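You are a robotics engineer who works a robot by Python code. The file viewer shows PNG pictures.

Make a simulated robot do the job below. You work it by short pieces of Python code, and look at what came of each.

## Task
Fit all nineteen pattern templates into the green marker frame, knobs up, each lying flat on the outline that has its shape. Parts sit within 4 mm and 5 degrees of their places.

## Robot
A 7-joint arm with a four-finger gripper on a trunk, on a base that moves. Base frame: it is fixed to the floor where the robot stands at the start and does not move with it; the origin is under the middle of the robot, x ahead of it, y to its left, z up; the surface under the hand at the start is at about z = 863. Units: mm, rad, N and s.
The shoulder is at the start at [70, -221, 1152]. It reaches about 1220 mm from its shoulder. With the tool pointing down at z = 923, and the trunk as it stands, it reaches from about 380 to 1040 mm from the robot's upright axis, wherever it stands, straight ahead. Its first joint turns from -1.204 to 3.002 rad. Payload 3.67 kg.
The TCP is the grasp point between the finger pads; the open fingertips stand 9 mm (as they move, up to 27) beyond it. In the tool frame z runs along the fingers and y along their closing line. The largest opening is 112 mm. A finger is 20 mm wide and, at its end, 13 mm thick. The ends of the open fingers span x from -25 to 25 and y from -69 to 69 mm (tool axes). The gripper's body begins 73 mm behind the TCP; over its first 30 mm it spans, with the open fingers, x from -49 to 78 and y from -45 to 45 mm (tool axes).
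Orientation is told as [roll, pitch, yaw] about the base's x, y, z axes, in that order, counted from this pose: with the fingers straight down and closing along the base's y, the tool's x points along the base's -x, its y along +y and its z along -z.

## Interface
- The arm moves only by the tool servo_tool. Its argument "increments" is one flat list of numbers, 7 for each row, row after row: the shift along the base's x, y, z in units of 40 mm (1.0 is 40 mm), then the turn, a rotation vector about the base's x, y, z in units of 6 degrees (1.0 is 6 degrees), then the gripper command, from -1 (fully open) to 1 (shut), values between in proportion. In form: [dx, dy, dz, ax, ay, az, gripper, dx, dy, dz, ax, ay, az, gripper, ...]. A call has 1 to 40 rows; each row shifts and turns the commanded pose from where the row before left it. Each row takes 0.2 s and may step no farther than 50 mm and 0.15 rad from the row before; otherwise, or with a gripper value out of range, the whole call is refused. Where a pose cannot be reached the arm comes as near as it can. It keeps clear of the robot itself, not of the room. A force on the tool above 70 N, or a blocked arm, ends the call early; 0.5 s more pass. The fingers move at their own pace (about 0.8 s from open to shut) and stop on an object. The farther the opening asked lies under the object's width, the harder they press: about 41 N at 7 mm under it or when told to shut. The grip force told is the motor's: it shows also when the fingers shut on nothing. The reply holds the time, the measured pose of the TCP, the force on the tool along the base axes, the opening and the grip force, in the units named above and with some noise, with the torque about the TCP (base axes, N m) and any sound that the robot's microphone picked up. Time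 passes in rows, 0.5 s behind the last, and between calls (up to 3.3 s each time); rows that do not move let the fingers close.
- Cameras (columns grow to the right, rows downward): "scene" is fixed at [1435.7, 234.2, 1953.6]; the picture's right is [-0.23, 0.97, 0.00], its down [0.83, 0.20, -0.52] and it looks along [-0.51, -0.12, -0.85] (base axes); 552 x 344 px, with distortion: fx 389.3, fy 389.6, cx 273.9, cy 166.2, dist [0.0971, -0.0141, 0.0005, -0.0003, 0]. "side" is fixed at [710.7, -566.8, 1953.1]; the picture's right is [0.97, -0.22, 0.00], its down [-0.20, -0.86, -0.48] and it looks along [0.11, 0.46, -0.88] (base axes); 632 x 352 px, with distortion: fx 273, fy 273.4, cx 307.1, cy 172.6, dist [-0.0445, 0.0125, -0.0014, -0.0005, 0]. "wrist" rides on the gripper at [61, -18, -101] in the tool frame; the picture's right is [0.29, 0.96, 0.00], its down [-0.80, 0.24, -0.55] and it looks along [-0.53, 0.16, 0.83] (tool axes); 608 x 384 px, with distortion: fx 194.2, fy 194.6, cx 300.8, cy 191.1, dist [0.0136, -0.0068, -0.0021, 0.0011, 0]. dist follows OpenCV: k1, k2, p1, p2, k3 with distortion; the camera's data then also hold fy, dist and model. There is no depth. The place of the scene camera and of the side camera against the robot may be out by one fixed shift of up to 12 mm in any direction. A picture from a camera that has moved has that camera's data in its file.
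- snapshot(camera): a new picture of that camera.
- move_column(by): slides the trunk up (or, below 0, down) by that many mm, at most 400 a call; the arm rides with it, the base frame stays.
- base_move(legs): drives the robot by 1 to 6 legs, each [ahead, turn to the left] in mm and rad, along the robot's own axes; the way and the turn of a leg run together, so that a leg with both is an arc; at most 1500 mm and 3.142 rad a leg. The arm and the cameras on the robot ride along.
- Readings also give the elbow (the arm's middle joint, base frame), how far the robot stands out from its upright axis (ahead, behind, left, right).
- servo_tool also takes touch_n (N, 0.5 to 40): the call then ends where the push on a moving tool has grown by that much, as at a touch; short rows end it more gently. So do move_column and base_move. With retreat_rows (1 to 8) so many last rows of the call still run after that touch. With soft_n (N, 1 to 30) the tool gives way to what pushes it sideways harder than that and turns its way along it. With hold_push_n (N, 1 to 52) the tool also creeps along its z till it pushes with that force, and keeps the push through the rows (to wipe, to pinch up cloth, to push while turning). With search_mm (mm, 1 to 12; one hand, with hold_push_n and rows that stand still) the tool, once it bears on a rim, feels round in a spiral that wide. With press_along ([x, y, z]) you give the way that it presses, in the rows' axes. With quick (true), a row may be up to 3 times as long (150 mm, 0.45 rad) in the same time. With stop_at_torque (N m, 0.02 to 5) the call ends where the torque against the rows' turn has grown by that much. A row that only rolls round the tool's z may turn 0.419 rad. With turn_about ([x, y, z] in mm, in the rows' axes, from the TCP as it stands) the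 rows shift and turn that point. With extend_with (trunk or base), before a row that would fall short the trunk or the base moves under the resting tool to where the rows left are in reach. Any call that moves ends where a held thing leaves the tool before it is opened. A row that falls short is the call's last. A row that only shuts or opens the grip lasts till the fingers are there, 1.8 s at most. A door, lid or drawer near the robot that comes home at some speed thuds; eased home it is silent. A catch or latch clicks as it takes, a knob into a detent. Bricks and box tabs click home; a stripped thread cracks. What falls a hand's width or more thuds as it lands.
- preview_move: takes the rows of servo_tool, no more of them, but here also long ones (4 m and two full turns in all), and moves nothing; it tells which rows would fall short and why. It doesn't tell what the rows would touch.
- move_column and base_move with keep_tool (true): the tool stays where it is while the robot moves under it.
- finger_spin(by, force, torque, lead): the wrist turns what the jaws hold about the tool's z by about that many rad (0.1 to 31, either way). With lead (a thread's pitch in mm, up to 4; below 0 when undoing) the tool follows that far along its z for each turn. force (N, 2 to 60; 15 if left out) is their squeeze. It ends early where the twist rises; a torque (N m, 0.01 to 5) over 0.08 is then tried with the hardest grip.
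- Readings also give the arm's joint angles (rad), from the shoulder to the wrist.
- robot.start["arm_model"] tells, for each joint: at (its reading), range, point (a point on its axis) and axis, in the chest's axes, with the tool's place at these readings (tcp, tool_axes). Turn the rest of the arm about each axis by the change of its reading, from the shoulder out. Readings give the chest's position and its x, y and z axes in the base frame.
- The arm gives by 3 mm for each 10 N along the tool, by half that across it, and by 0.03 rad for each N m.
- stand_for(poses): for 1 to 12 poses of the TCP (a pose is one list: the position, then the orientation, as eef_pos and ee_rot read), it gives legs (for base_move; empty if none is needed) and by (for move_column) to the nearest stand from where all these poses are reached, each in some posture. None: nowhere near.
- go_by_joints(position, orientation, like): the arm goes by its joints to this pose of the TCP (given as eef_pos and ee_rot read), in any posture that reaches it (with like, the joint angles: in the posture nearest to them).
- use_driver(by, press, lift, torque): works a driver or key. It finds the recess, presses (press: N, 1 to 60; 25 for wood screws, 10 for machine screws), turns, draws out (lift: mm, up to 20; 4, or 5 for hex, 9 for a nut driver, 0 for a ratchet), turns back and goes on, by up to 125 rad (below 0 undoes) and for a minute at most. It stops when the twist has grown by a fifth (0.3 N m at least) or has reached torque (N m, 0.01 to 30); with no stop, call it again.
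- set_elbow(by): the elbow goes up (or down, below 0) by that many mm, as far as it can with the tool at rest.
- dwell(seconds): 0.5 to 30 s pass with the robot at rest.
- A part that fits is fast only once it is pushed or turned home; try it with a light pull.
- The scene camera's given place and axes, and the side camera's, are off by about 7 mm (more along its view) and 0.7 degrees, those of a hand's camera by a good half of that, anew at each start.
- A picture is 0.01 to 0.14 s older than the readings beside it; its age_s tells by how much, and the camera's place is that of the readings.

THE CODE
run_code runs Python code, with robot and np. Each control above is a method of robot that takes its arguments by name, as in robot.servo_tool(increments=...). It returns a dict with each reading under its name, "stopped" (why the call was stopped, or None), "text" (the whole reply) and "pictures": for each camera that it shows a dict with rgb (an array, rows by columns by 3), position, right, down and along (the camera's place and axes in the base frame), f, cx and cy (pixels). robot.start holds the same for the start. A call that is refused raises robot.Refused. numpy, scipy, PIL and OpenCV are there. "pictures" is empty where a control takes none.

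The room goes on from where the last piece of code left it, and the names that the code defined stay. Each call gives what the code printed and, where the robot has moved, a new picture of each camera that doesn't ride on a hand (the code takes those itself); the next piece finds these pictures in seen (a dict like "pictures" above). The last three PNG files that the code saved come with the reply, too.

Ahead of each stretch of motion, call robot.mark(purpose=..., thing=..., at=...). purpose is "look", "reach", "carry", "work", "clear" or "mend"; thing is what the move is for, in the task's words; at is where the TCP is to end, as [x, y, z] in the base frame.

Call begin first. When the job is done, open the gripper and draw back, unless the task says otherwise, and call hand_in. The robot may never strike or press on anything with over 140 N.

Request:
begin()

```text
The code runs in /workdir/runs/start0.
time: 0.0
eef_pos: [625.0, -121.7, 1109.8]
ee_rot: [-0.001, 0.001, 0.0]
contact_force: [0.3, -0.5, 0.7]
ft_torque: [0.02, -0.01, 0.0]
opening: 112.1
finger_force: 0.1
joint angles: [2.813, 0.075, 0.264, 2.03, -0.209, -0.822, 0.37]
elbow: [272.8, -248.5, 1630.6]
trunk travel left (down, up): [-600.0, 240.0]
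robot x, y, heading: [-2.0, -1.1, -0.002]
stands out: [691.0, 280.0, 300.0, 322.0]
chest position: [-0.4, 0.7, 1152.5]
chest axes: [[1.0, 0.0, -0.0001], [0.0, 1.0, 0.0003], [0.0001, -0.0003, 1.0]]
at 0 s; pictures: scene, side
```

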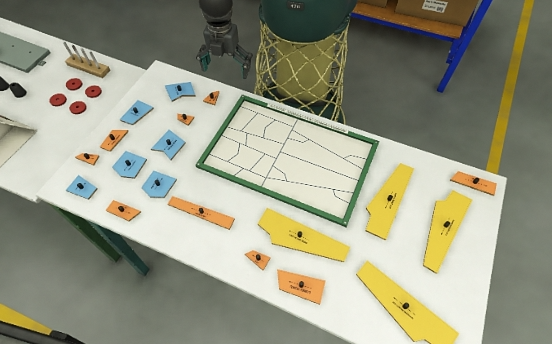

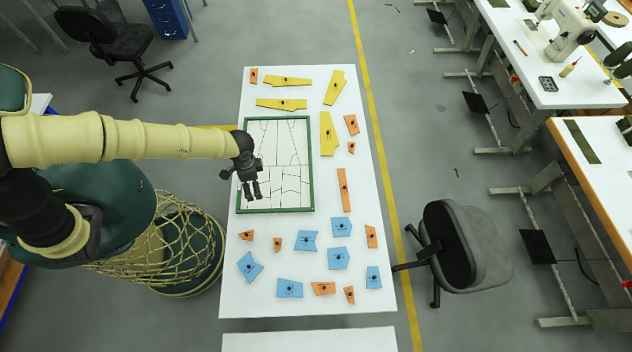

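```python
import cv2, json
from PIL import Image
print(robot.start.keys())
for k,v in robot.start.items():
    if k not in('pictures',): print(k, v)
for k,p in robot.start['pictures'].items():
    print(k,{a:b for a,b in p.items() if a!='rgb'})
def save(n,rgb,s=1):
    im=Image.fromarray(rgb)
    if s!=1: im=im.resize((int(im.width*s),int(im.height*s)),Image.BICUBIC)
    im.save(n)
r=robot.snapshot(camera='wrist')
print(r['text'])
w0=r['pictures']['wrist']
print({a:b for a,b in w0.items() if a!='rgb'})
save('w.png',w0['rgb'],2)
save('scene.png',robot.start['pictures']['scene']['rgb'],3)
save('side.png',robot.start['pictures']['side']['rgb'][40:340,190:420],4)
```

```text
dict_keys(['stopped', 'text', 'time', 'eef_pos', 'ee_rot', 'contact_force', 'ft_torque', 'opening', 'finger_force', 'joint angles', 'elbow', 'trunk travel left (down, up)', 'robot x, y, heading', 'stands out', 'chest position', 'chest axes', 'pictures', 'arm_model'])
stopped None
text time: 0.0
eef_pos: [625.0, -121.7, 1109.8]
ee_rot: [-0.001, 0.001, 0.0]
contact_force: [0.3, -0.5, 0.7]
ft_torque: [0.02, -0.01, 0.0]
opening: 112.1
finger_force: 0.1
joint angles: [2.813, 0.075, 0.264, 2.03, -0.209, -0.822, 0.37]
elbow: [272.8, -248.5, 1630.6]
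trunk travel left (down, up): [-600.0, 240.0]
robot x, y, heading: [-2.0, -1.1, -0.002]
stands out: [691.0, 280.0, 300.0, 322.0]
chest position: [-0.4, 0.7, 1152.5]
chest axes: [[1.0, 0.0, -0.0001], [0.0, 1.0, 0.0003], [0.0001, -0.0003, 1.0]]
time 0.0
eef_pos [625.0, -121.7, 1109.8]
ee_rot [-0.001, 0.001, 0.0]
contact_force [0.3, -0.5, 0.7]
ft_torque [0.02, -0.01, 0.0]
opening 112.1
finger_force 0.1
joint angles [2.813, 0.075, 0.264, 2.03, -0.209, -0.822, 0.37]
elbow [272.8, -248.5, 1630.6]
trunk travel left (down, up) [-600.0, 240.0]
robot x, y, heading [-2.0, -1.1, -0.002]
stands out [691.0, 280.0, 300.0, 322.0]
chest position [-0.4, 0.7, 1152.5]
chest axes [[1.0, 0.0, -0.0001], [0.0, 1.0, 0.0003], [0.0001, -0.0003, 1.0]]
arm_model {'at': [2.81365, 0.0747, 0.26354, 2.02982, -0.20909, -0.82222, 0.37088], 'range': [[-1.15192, 2.96706], [-0.40143, 2.56563], [-2.56563, 2.56563], [0.03491, 2.51327], [-2.86234, 2.86234], [-2.00713, 2.00713], [-3.00197, 3.00197]], 'point': [[69.8, -135.9, 0.1], [69.8, -221.2, 0.2], [119.9, -232.8, 147.4], [270.4, -250.4, 480.4], [400.8, -207.8, 402.1], [623.6, -121.1, 179.9], [623.6, -121.1, 124.9]], 'axis': [[0.0, -1.0, 0.0003], [0.9467, -0.0001, -0.322], [0.3211, -0.0744, 0.9441], [-0.2234, 0.9628, 0.1518], [0.6828, 0.2657, -0.6805], [0.3629, -0.9318, 0.0002], [0.0001, -0.0002, -1.0]], 'slides': [False, False, False, False, False, False, False], 'tcp': [623.7, -121.1, -41.6], 'tool_axes': [[-1.0, -0.0005, -0.0001], [-0.0005, 1.0, -0.0002], [0.0001, -0.0002, -1.0]]}
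scene {'position': array([1435.7,  234.2, 1953.6]), 'right': array([-0.2308,  0.973 ,  0.    ]), 'down': array([ 0.8299,  0.1969, -0.5221]), 'along': array([-0.508 , -0.1205, -0.8529]), 'f': 389.3, 'cx': 273.9, 'cy': 166.2, 'fy': 389.6, 'dist': array([ 0.0971, -0.0141,  0.0005, -0.0003,  0.    ]), 'model': 'radial', 'age_s': 0.037}
wrist {'position': array([ 562.1, -140.2, 1211.4]), 'right': array([-0.2876,  0.9578,  0.0013]), 'down': array([0.7975, 0.2387, 0.5541]), 'along': array([ 0.5303,  0.1603, -0.8324]), 'f': 194.2, 'cx': 300.8, 'cy': 191.1, 'fy': 194.6, 'dist': array([ 0.0136, -0.0068, -0.0021,  0.0011,  0.    ]), 'model': 'radial', 'age_s': 0.042}
side {'position': array([ 710.7, -566.8, 1953.1]), 'right': array([ 0.9747, -0.2235,  0.    ]), 'down': array([-0.1964, -0.8567, -0.4769]), 'along': array([ 0.1066,  0.4648, -0.879 ]), 'f': 273.0, 'cx': 307.1, 'cy': 172.6, 'fy': 273.4, 'dist': array([-0.0445,  0.0125, -0.0014, -0.0005,  0.    ]), 'model': 'radial', 'age_s': 0.049}
taken
{'position': array([ 562.1, -140.2, 1211.4]), 'right': array([-0.2876,  0.9578,  0.0013]), 'down': array([0.7975, 0.2387, 0.5541]), 'along': array([ 0.5303,  0.1603, -0.8324]), 'f': 194.2, 'cx': 300.8, 'cy': 191.1, 'fy': 194.6, 'dist': array([ 0.0136, -0.0068, -0.0021,  0.0011,  0.    ]), 'model': 'radial', 'age_s': 0.042}
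at 0 s; pictures: w.png, scene.png, side.png
```

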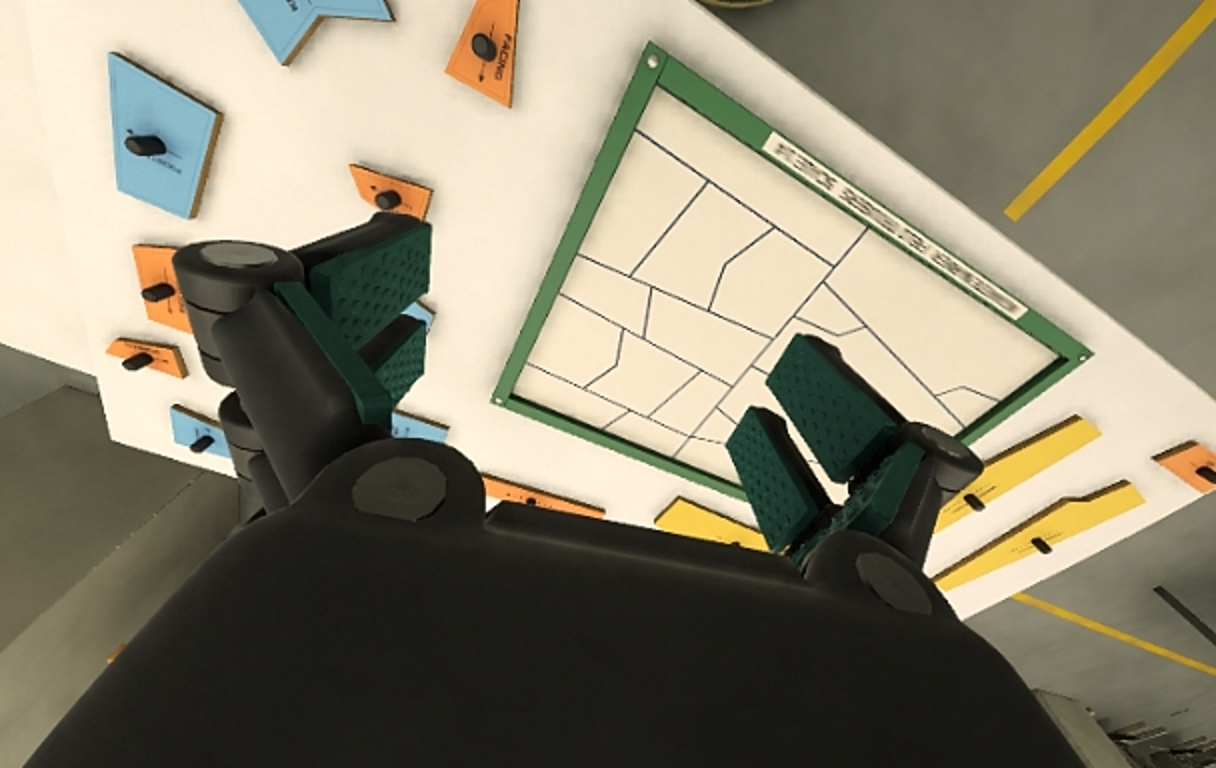

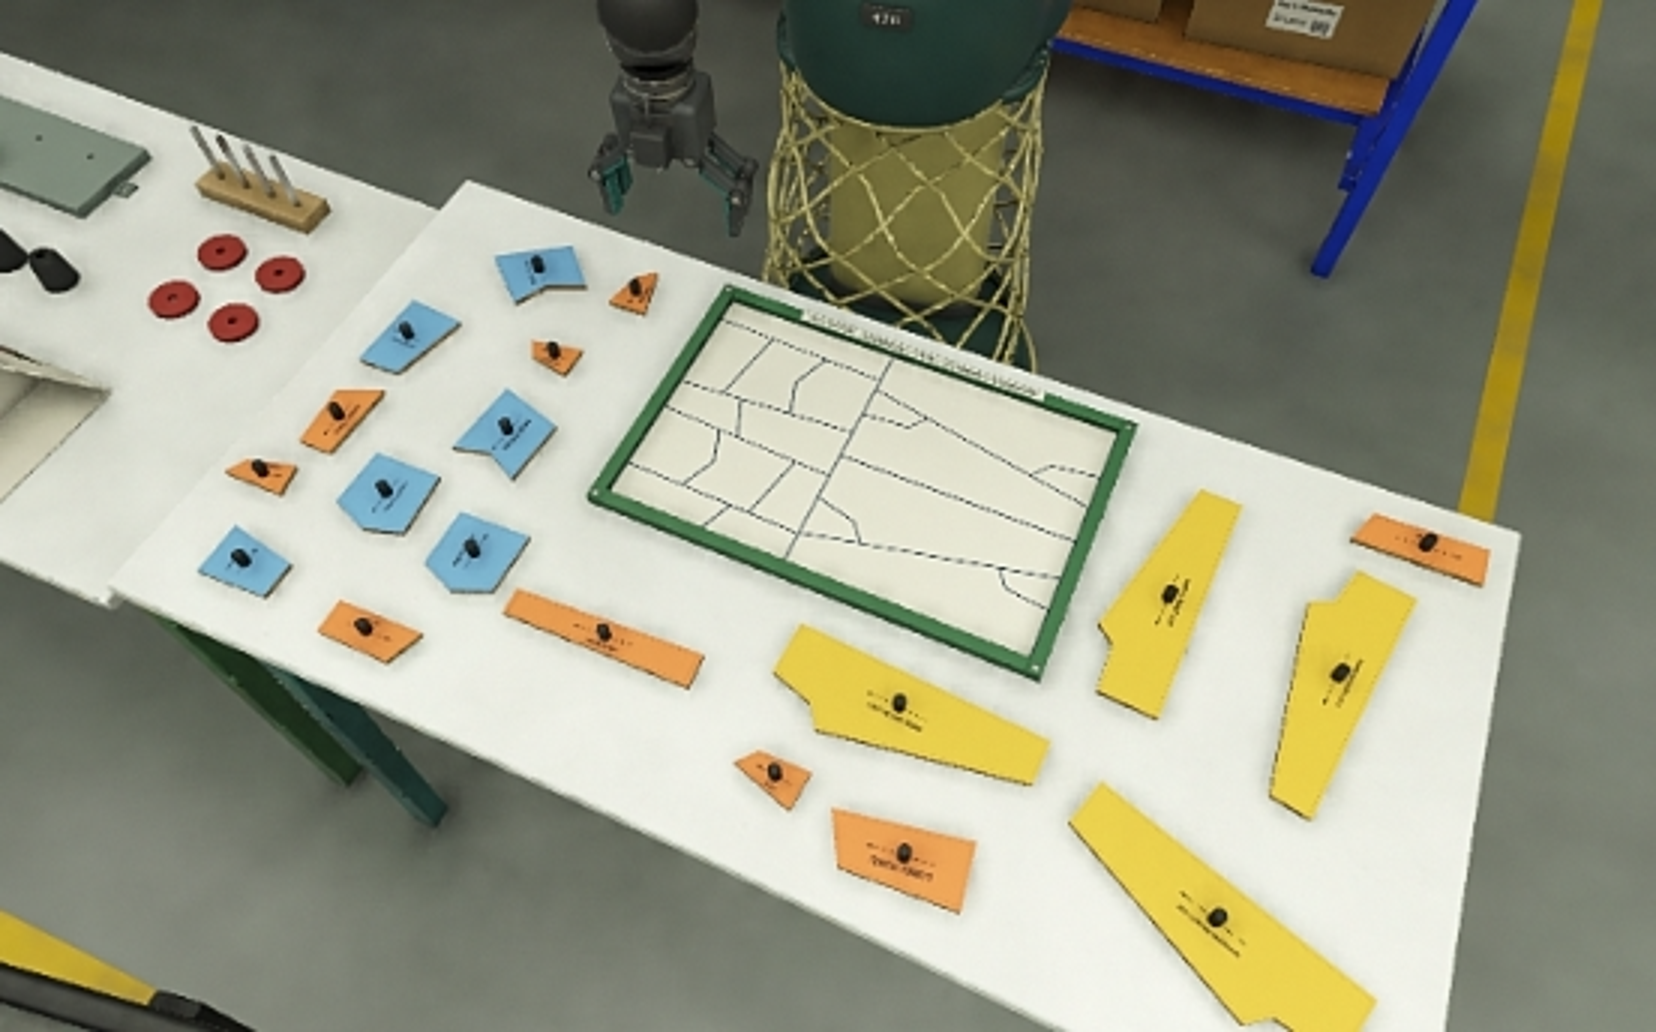

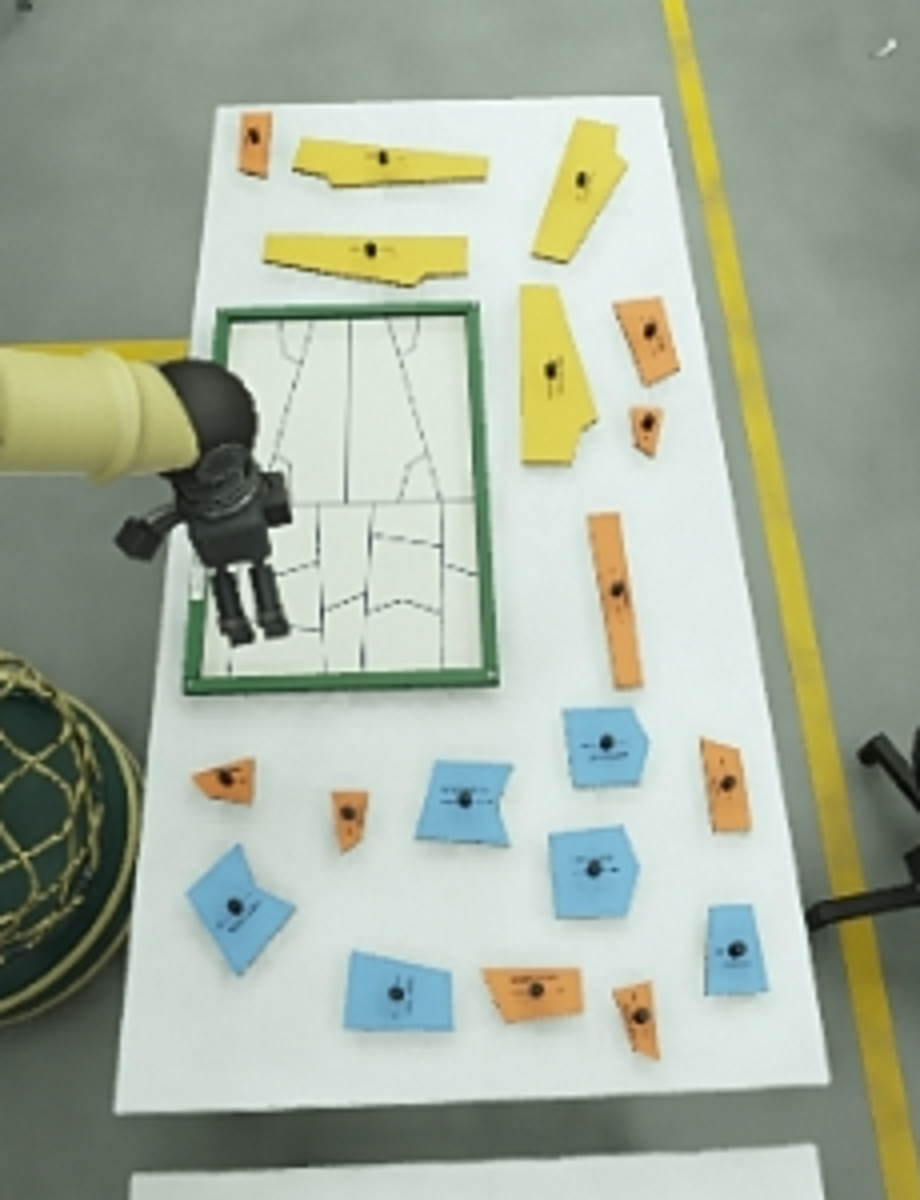

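```python
import time, pickle
def avg(cam,n=8):
    ims=[];
    for i in range(n):
        r=robot.snapshot(camera=cam); p=r['pictures'][cam]; ims.append(p['rgb'].astype(np.float32))
    p=dict(p); p['rgb']=np.mean(ims,0); p['sd']=np.std(ims,0).mean()
    return p
def camR(p): 
    R=np.array([p['right'],p['down'],p['along']],float)
    u,s,vt=np.linalg.svd(R); return u@vt
def proj(p,X):
    X=np.asarray(X,float); c=(X-p['position'])@camR(p).T
    x=c[...,0]/c[...,2]; y=c[...,1]/c[...,2]
    k1,k2,p1,p2,k3=p['dist']; r2=x*x+y*y
    d=1+k1*r2+k2*r2*r2+k3*r2**3
    xd=x*d+2*p1*x*y+p2*(r2+2*x*x); yd=y*d+p1*(r2+2*y*y)+2*p2*x*y
    return np.stack([p['f']*xd+p['cx'],p['fy']*yd+p['cy']],-1)
def rays(p,uv):
    uv=np.asarray(uv,float); sh=uv.shape
    K=np.array([[p['f'],0,p['cx']],[0,p['fy'],p['cy']],[0,0,1]])
    n=cv2.undistortPointsIter(uv.reshape(-1,1,2),K,np.array(p['dist'],float),None,None,(3,50,1e-9)).reshape(-1,2)
    d=np.c_[n,np.ones(len(n))]@camR(p)
    return d.reshape(sh[:-1]+(3,))
def back(p,uv,z):
    d=rays(p,uv); t=(z-p['position'][2])/d[...,2]
    return p['position']+d*t[...,None]
def ortho(p,x0,x1,y0,y1,z,s=1.0):
    # rows: x increasing downward ; cols: y increasing to the right
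    xs=x0+np.arange(int((x1-x0)*s))/s; ys=y0+np.arange(int((y1-y0)*s))/s
    X,Y=np.meshgrid(xs,ys,indexing='ij')
    P=np.stack([X,Y,np.full_like(X,z)],-1)
    uv=proj(p,P).astype(np.float32)
    c=(P-p['position'])@camR(p).T
    bad=(c[...,2]<=1)|((c[...,0]**2+c[...,1]**2)>4.5*c[...,2]**2)
    uv[bad]=-100
    return np.clip(cv2.remap(p['rgb'].astype(np.float32),uv[...,0],uv[...,1],cv2.INTER_CUBIC),0,255).astype(np.uint8)
S0=avg('scene',16); D0=avg('side',16); W0=avg('wrist',8)
print(S0['sd'],D0['sd'],W0['sd'])
print(S0['position'],D0['position'],W0['position'])
save('o1.png',ortho(S0,300,1300,-700,900,863,1.0))
save('o2.png',ortho(D0,300,1300,-700,900,863,1.0))
save('o3.png',ortho(W0,300,1300,-700,900,863,1.0))
```

```text
0.73647785 0.7287533 5.4912033
[1435.7  234.2 1953.6] [ 710.7 -566.8 1953.1] [ 562.1 -140.2 1211.4]
at 0 s; pictures: o1.png, o2.png, o3.png
```

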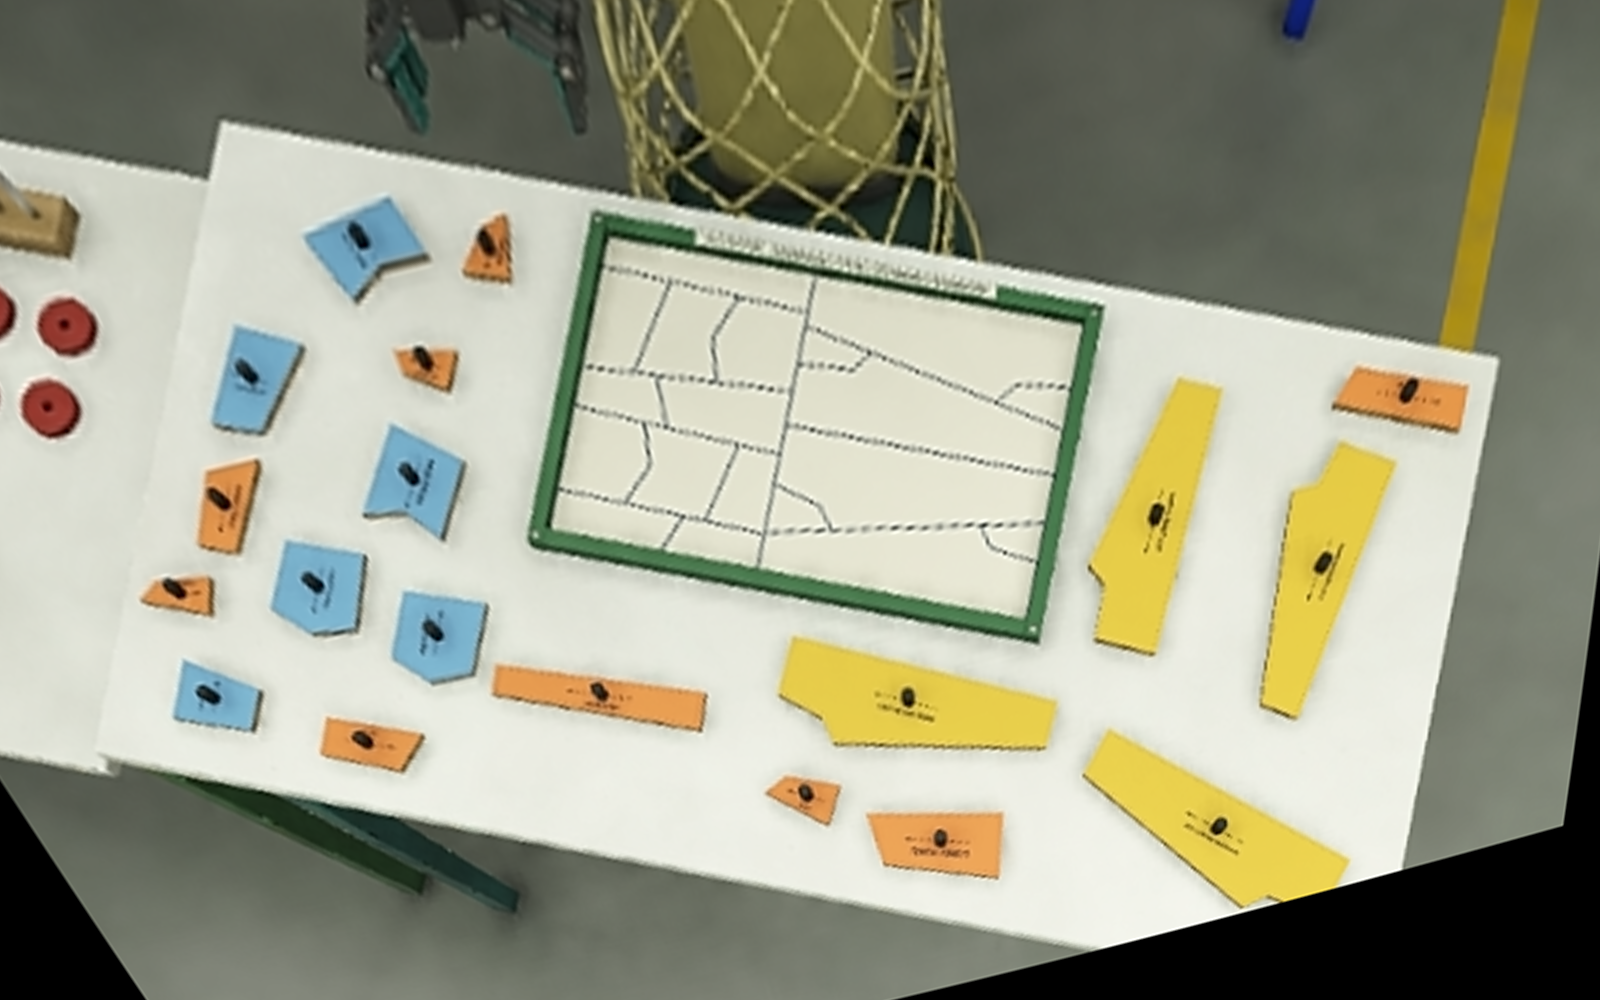

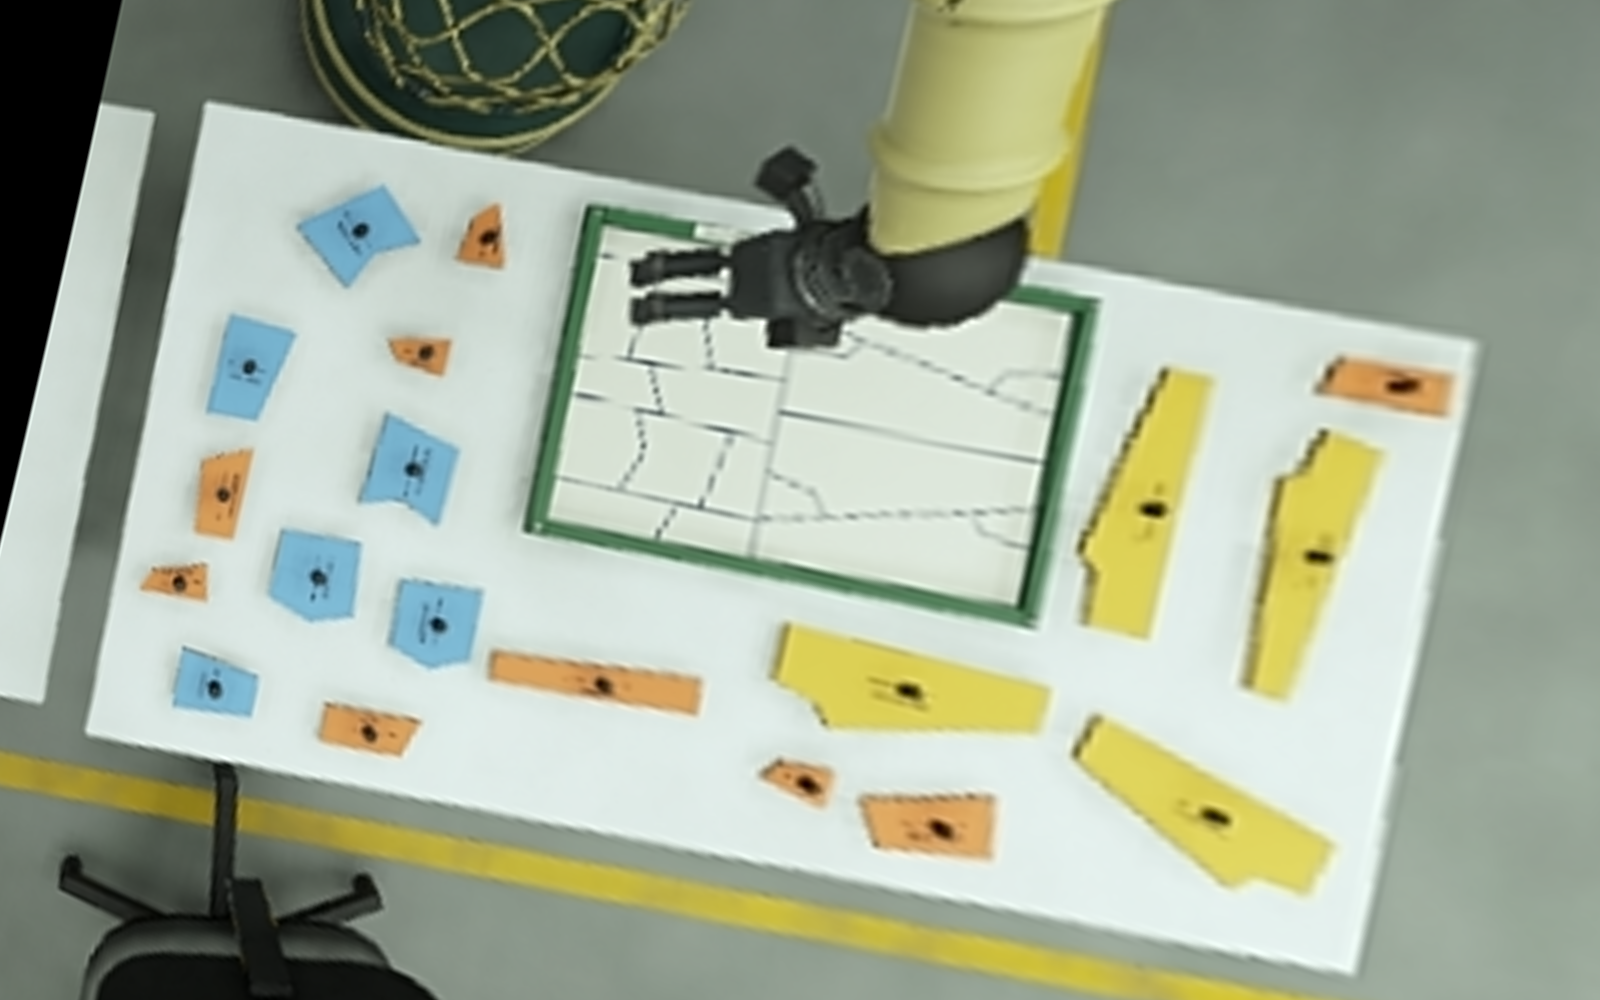

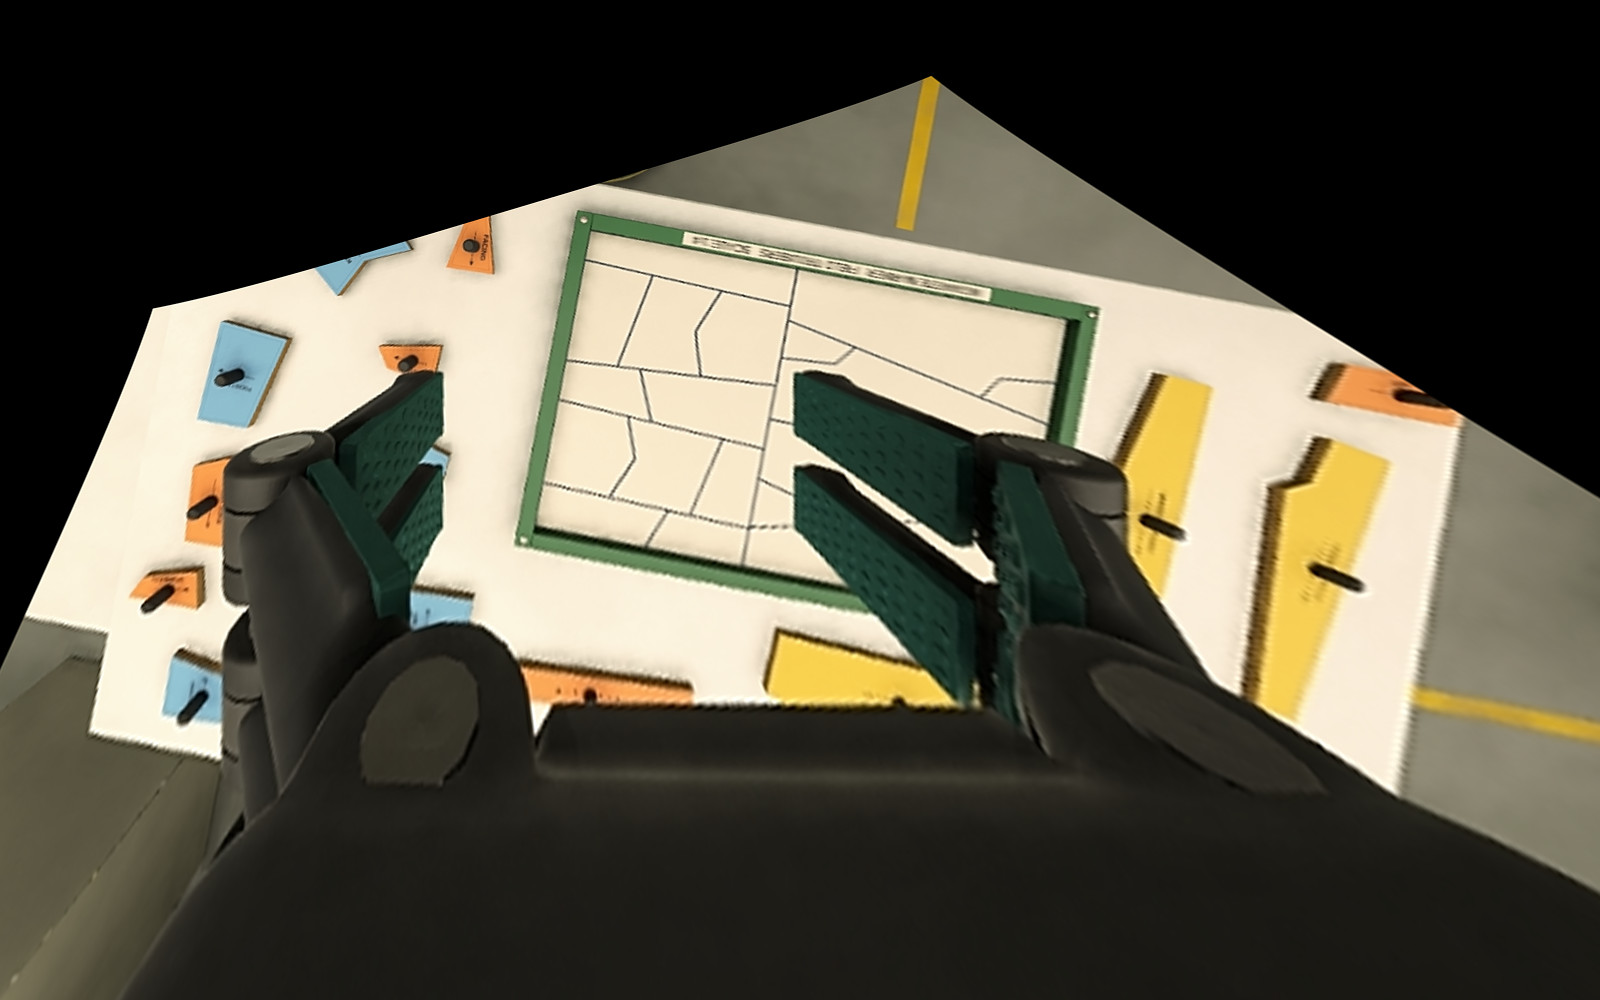

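```python
from PIL import ImageDraw
def grid(img,x0,y0,s,step=50,col=(255,0,0)):
    im=Image.fromarray(img); d=ImageDraw.Draw(im)
    H,W=img.shape[:2]
    for x in range(int(np.ceil(x0/step))*step,int(x0+H/s),step):
        r=(x-x0)*s; d.line([(0,r),(8,r)],fill=col); d.text((10,r-5),str(x),fill=col)
    for y in range(int(np.ceil(y0/step))*step,int(y0+W/s),step):
        c=(y-y0)*s; d.line([(c,0),(c,8)],fill=col); d.text((c-10,10),str(y),fill=col)
    return np.array(im)
save('o1.png',grid(ortho(S0,490,960,-200,420,863,2.5),490,-200,2.5))
save('o2.png',grid(ortho(S0,470,1100,-590,-160,869,2.5),470,-590,2.5))
save('o3.png',np.clip(W0['rgb'],0,255).astype(np.uint8)[0:260,30:400],4)
```

```text
at 0 s; pictures: o1.png, o2.png, o3.png
```

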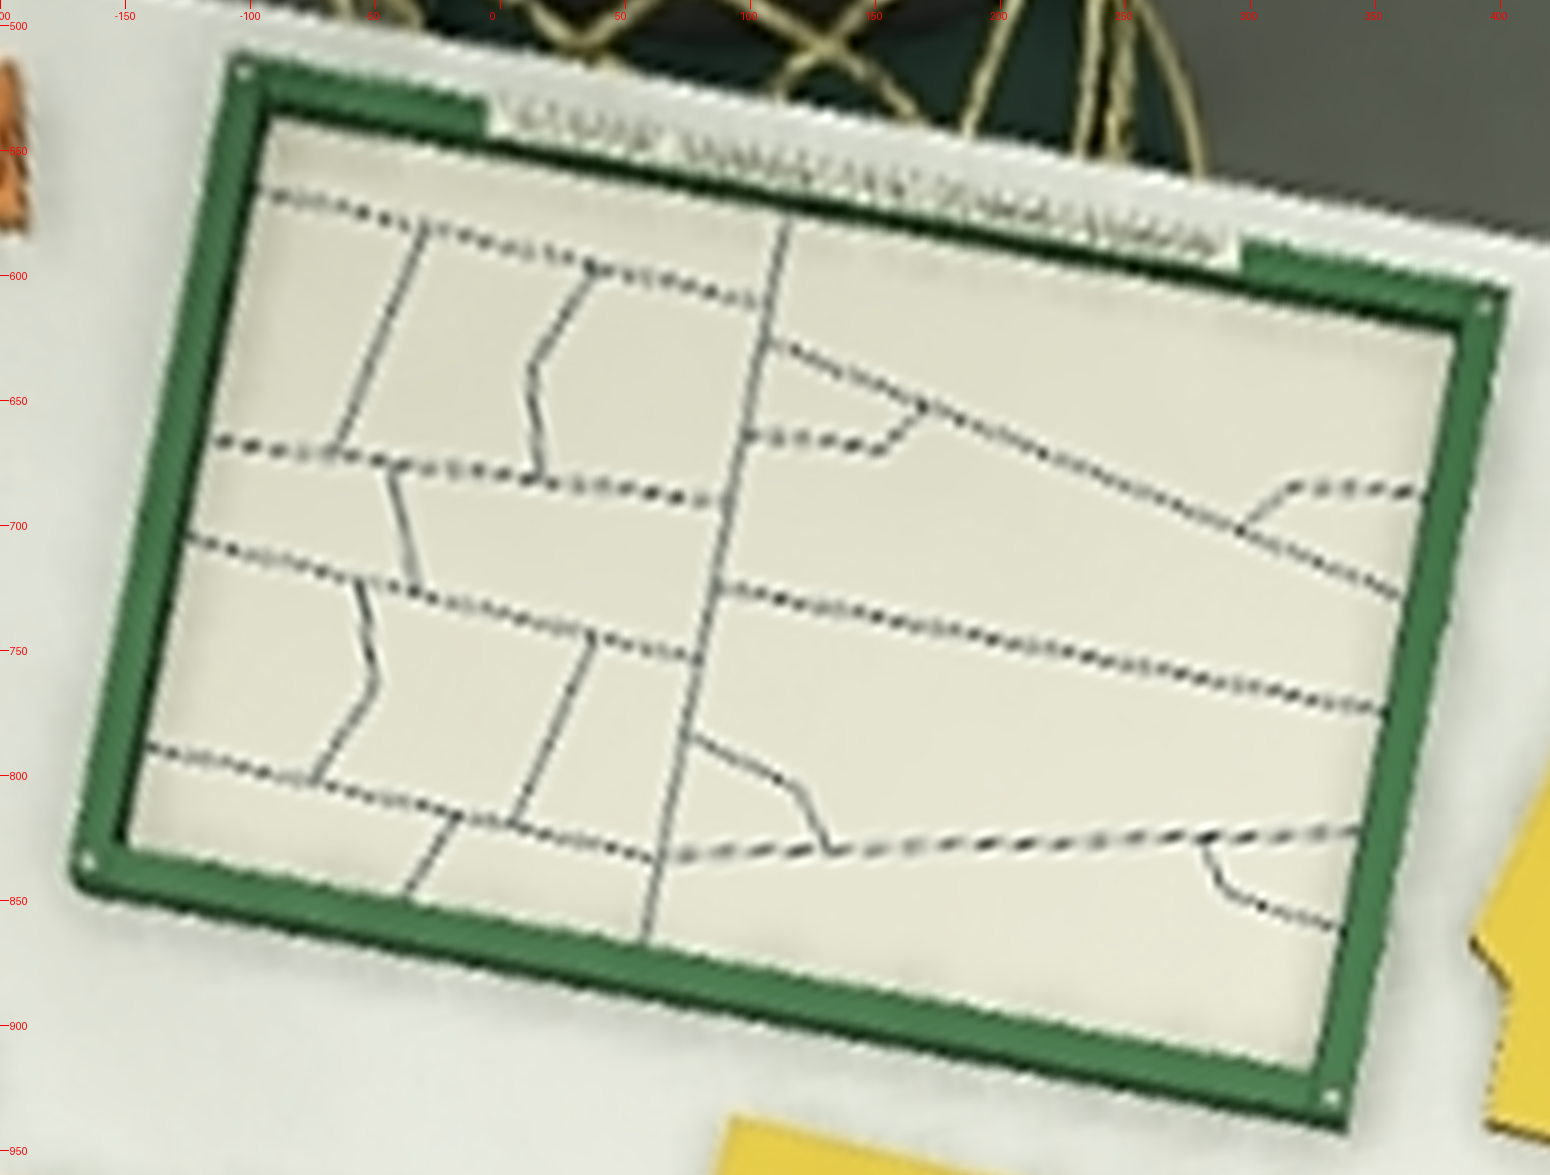

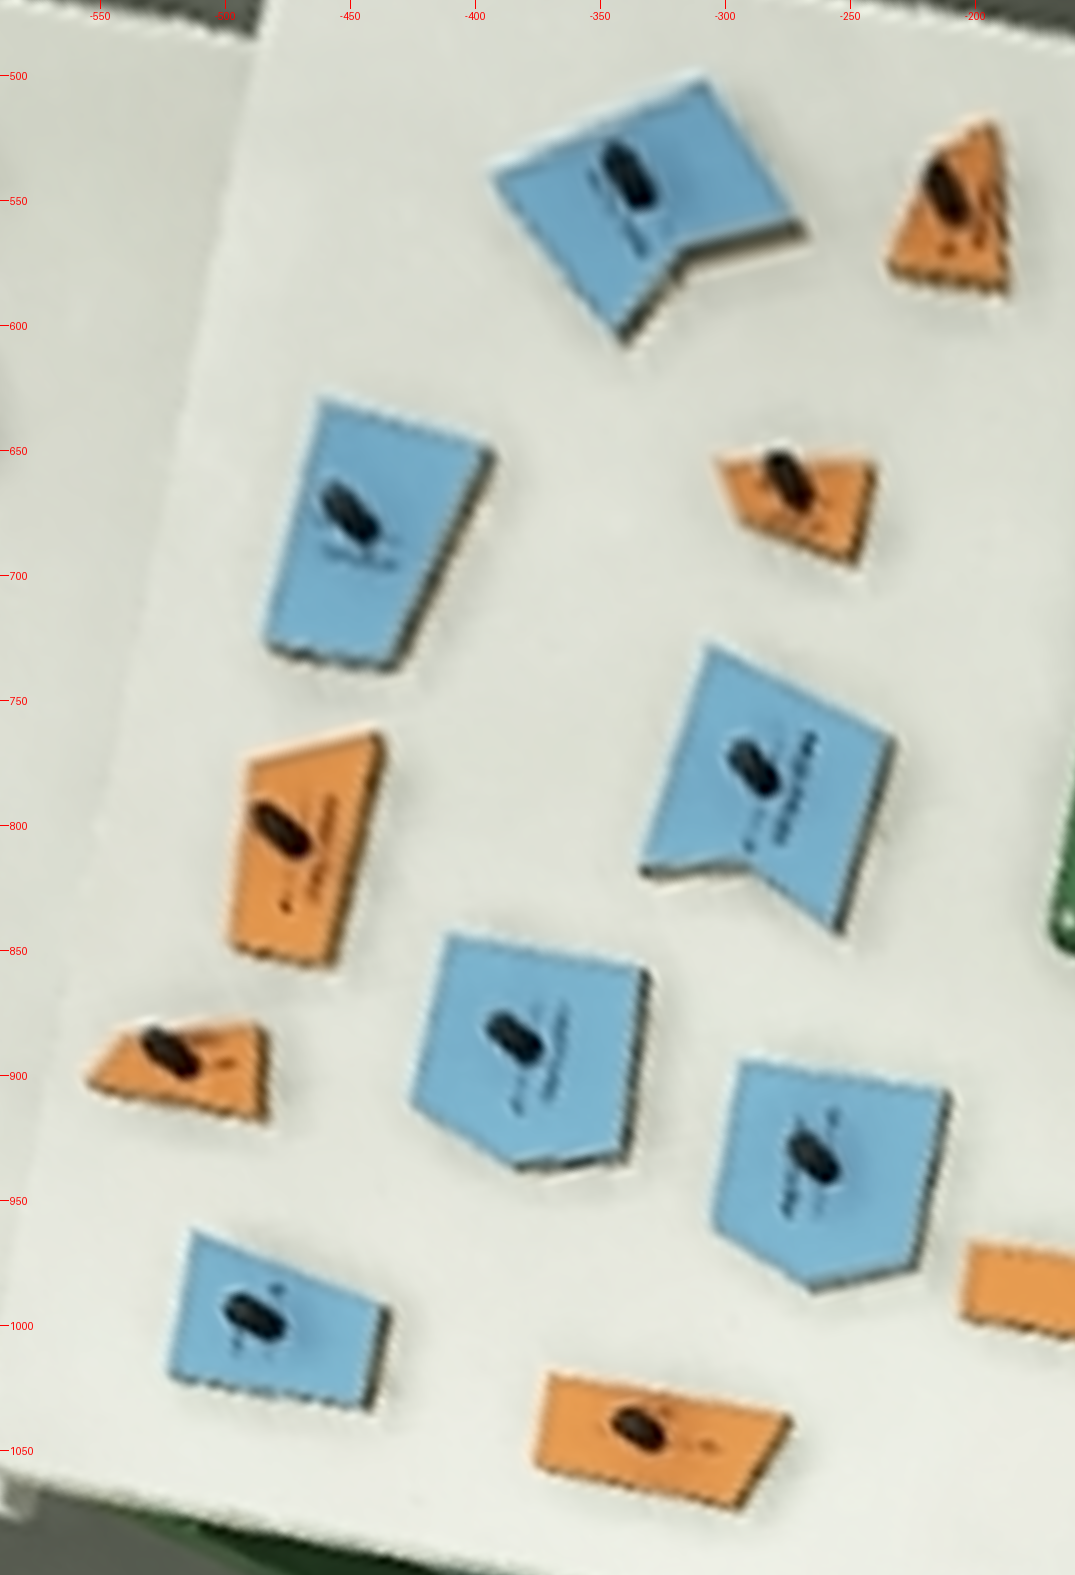

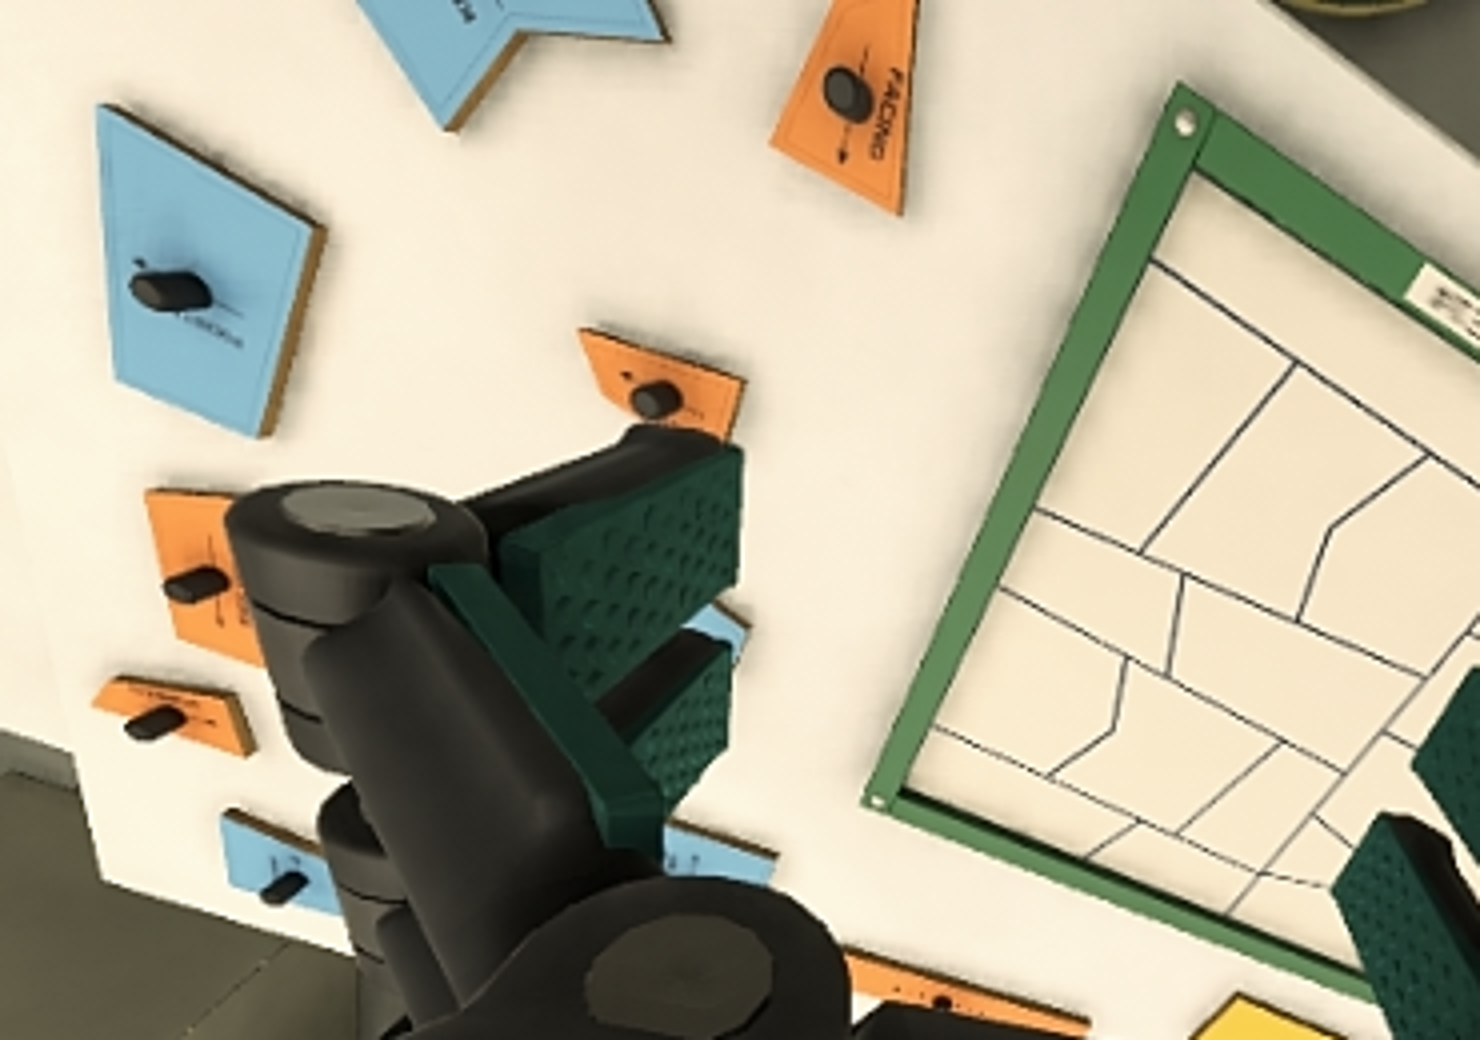

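```python
save('o1.png',grid(ortho(S0,900,1230,-230,380,869,2.5),900,-230,2.5))
save('o2.png',grid(ortho(S0,640,1260,360,800,869,2.5),640,360,2.5))
save('o3.png',grid(ortho(D0,980,1230,340,680,869,2.5),980,340,2.5))
```

```text
at 0 s; pictures: o1.png, o2.png, o3.png
```

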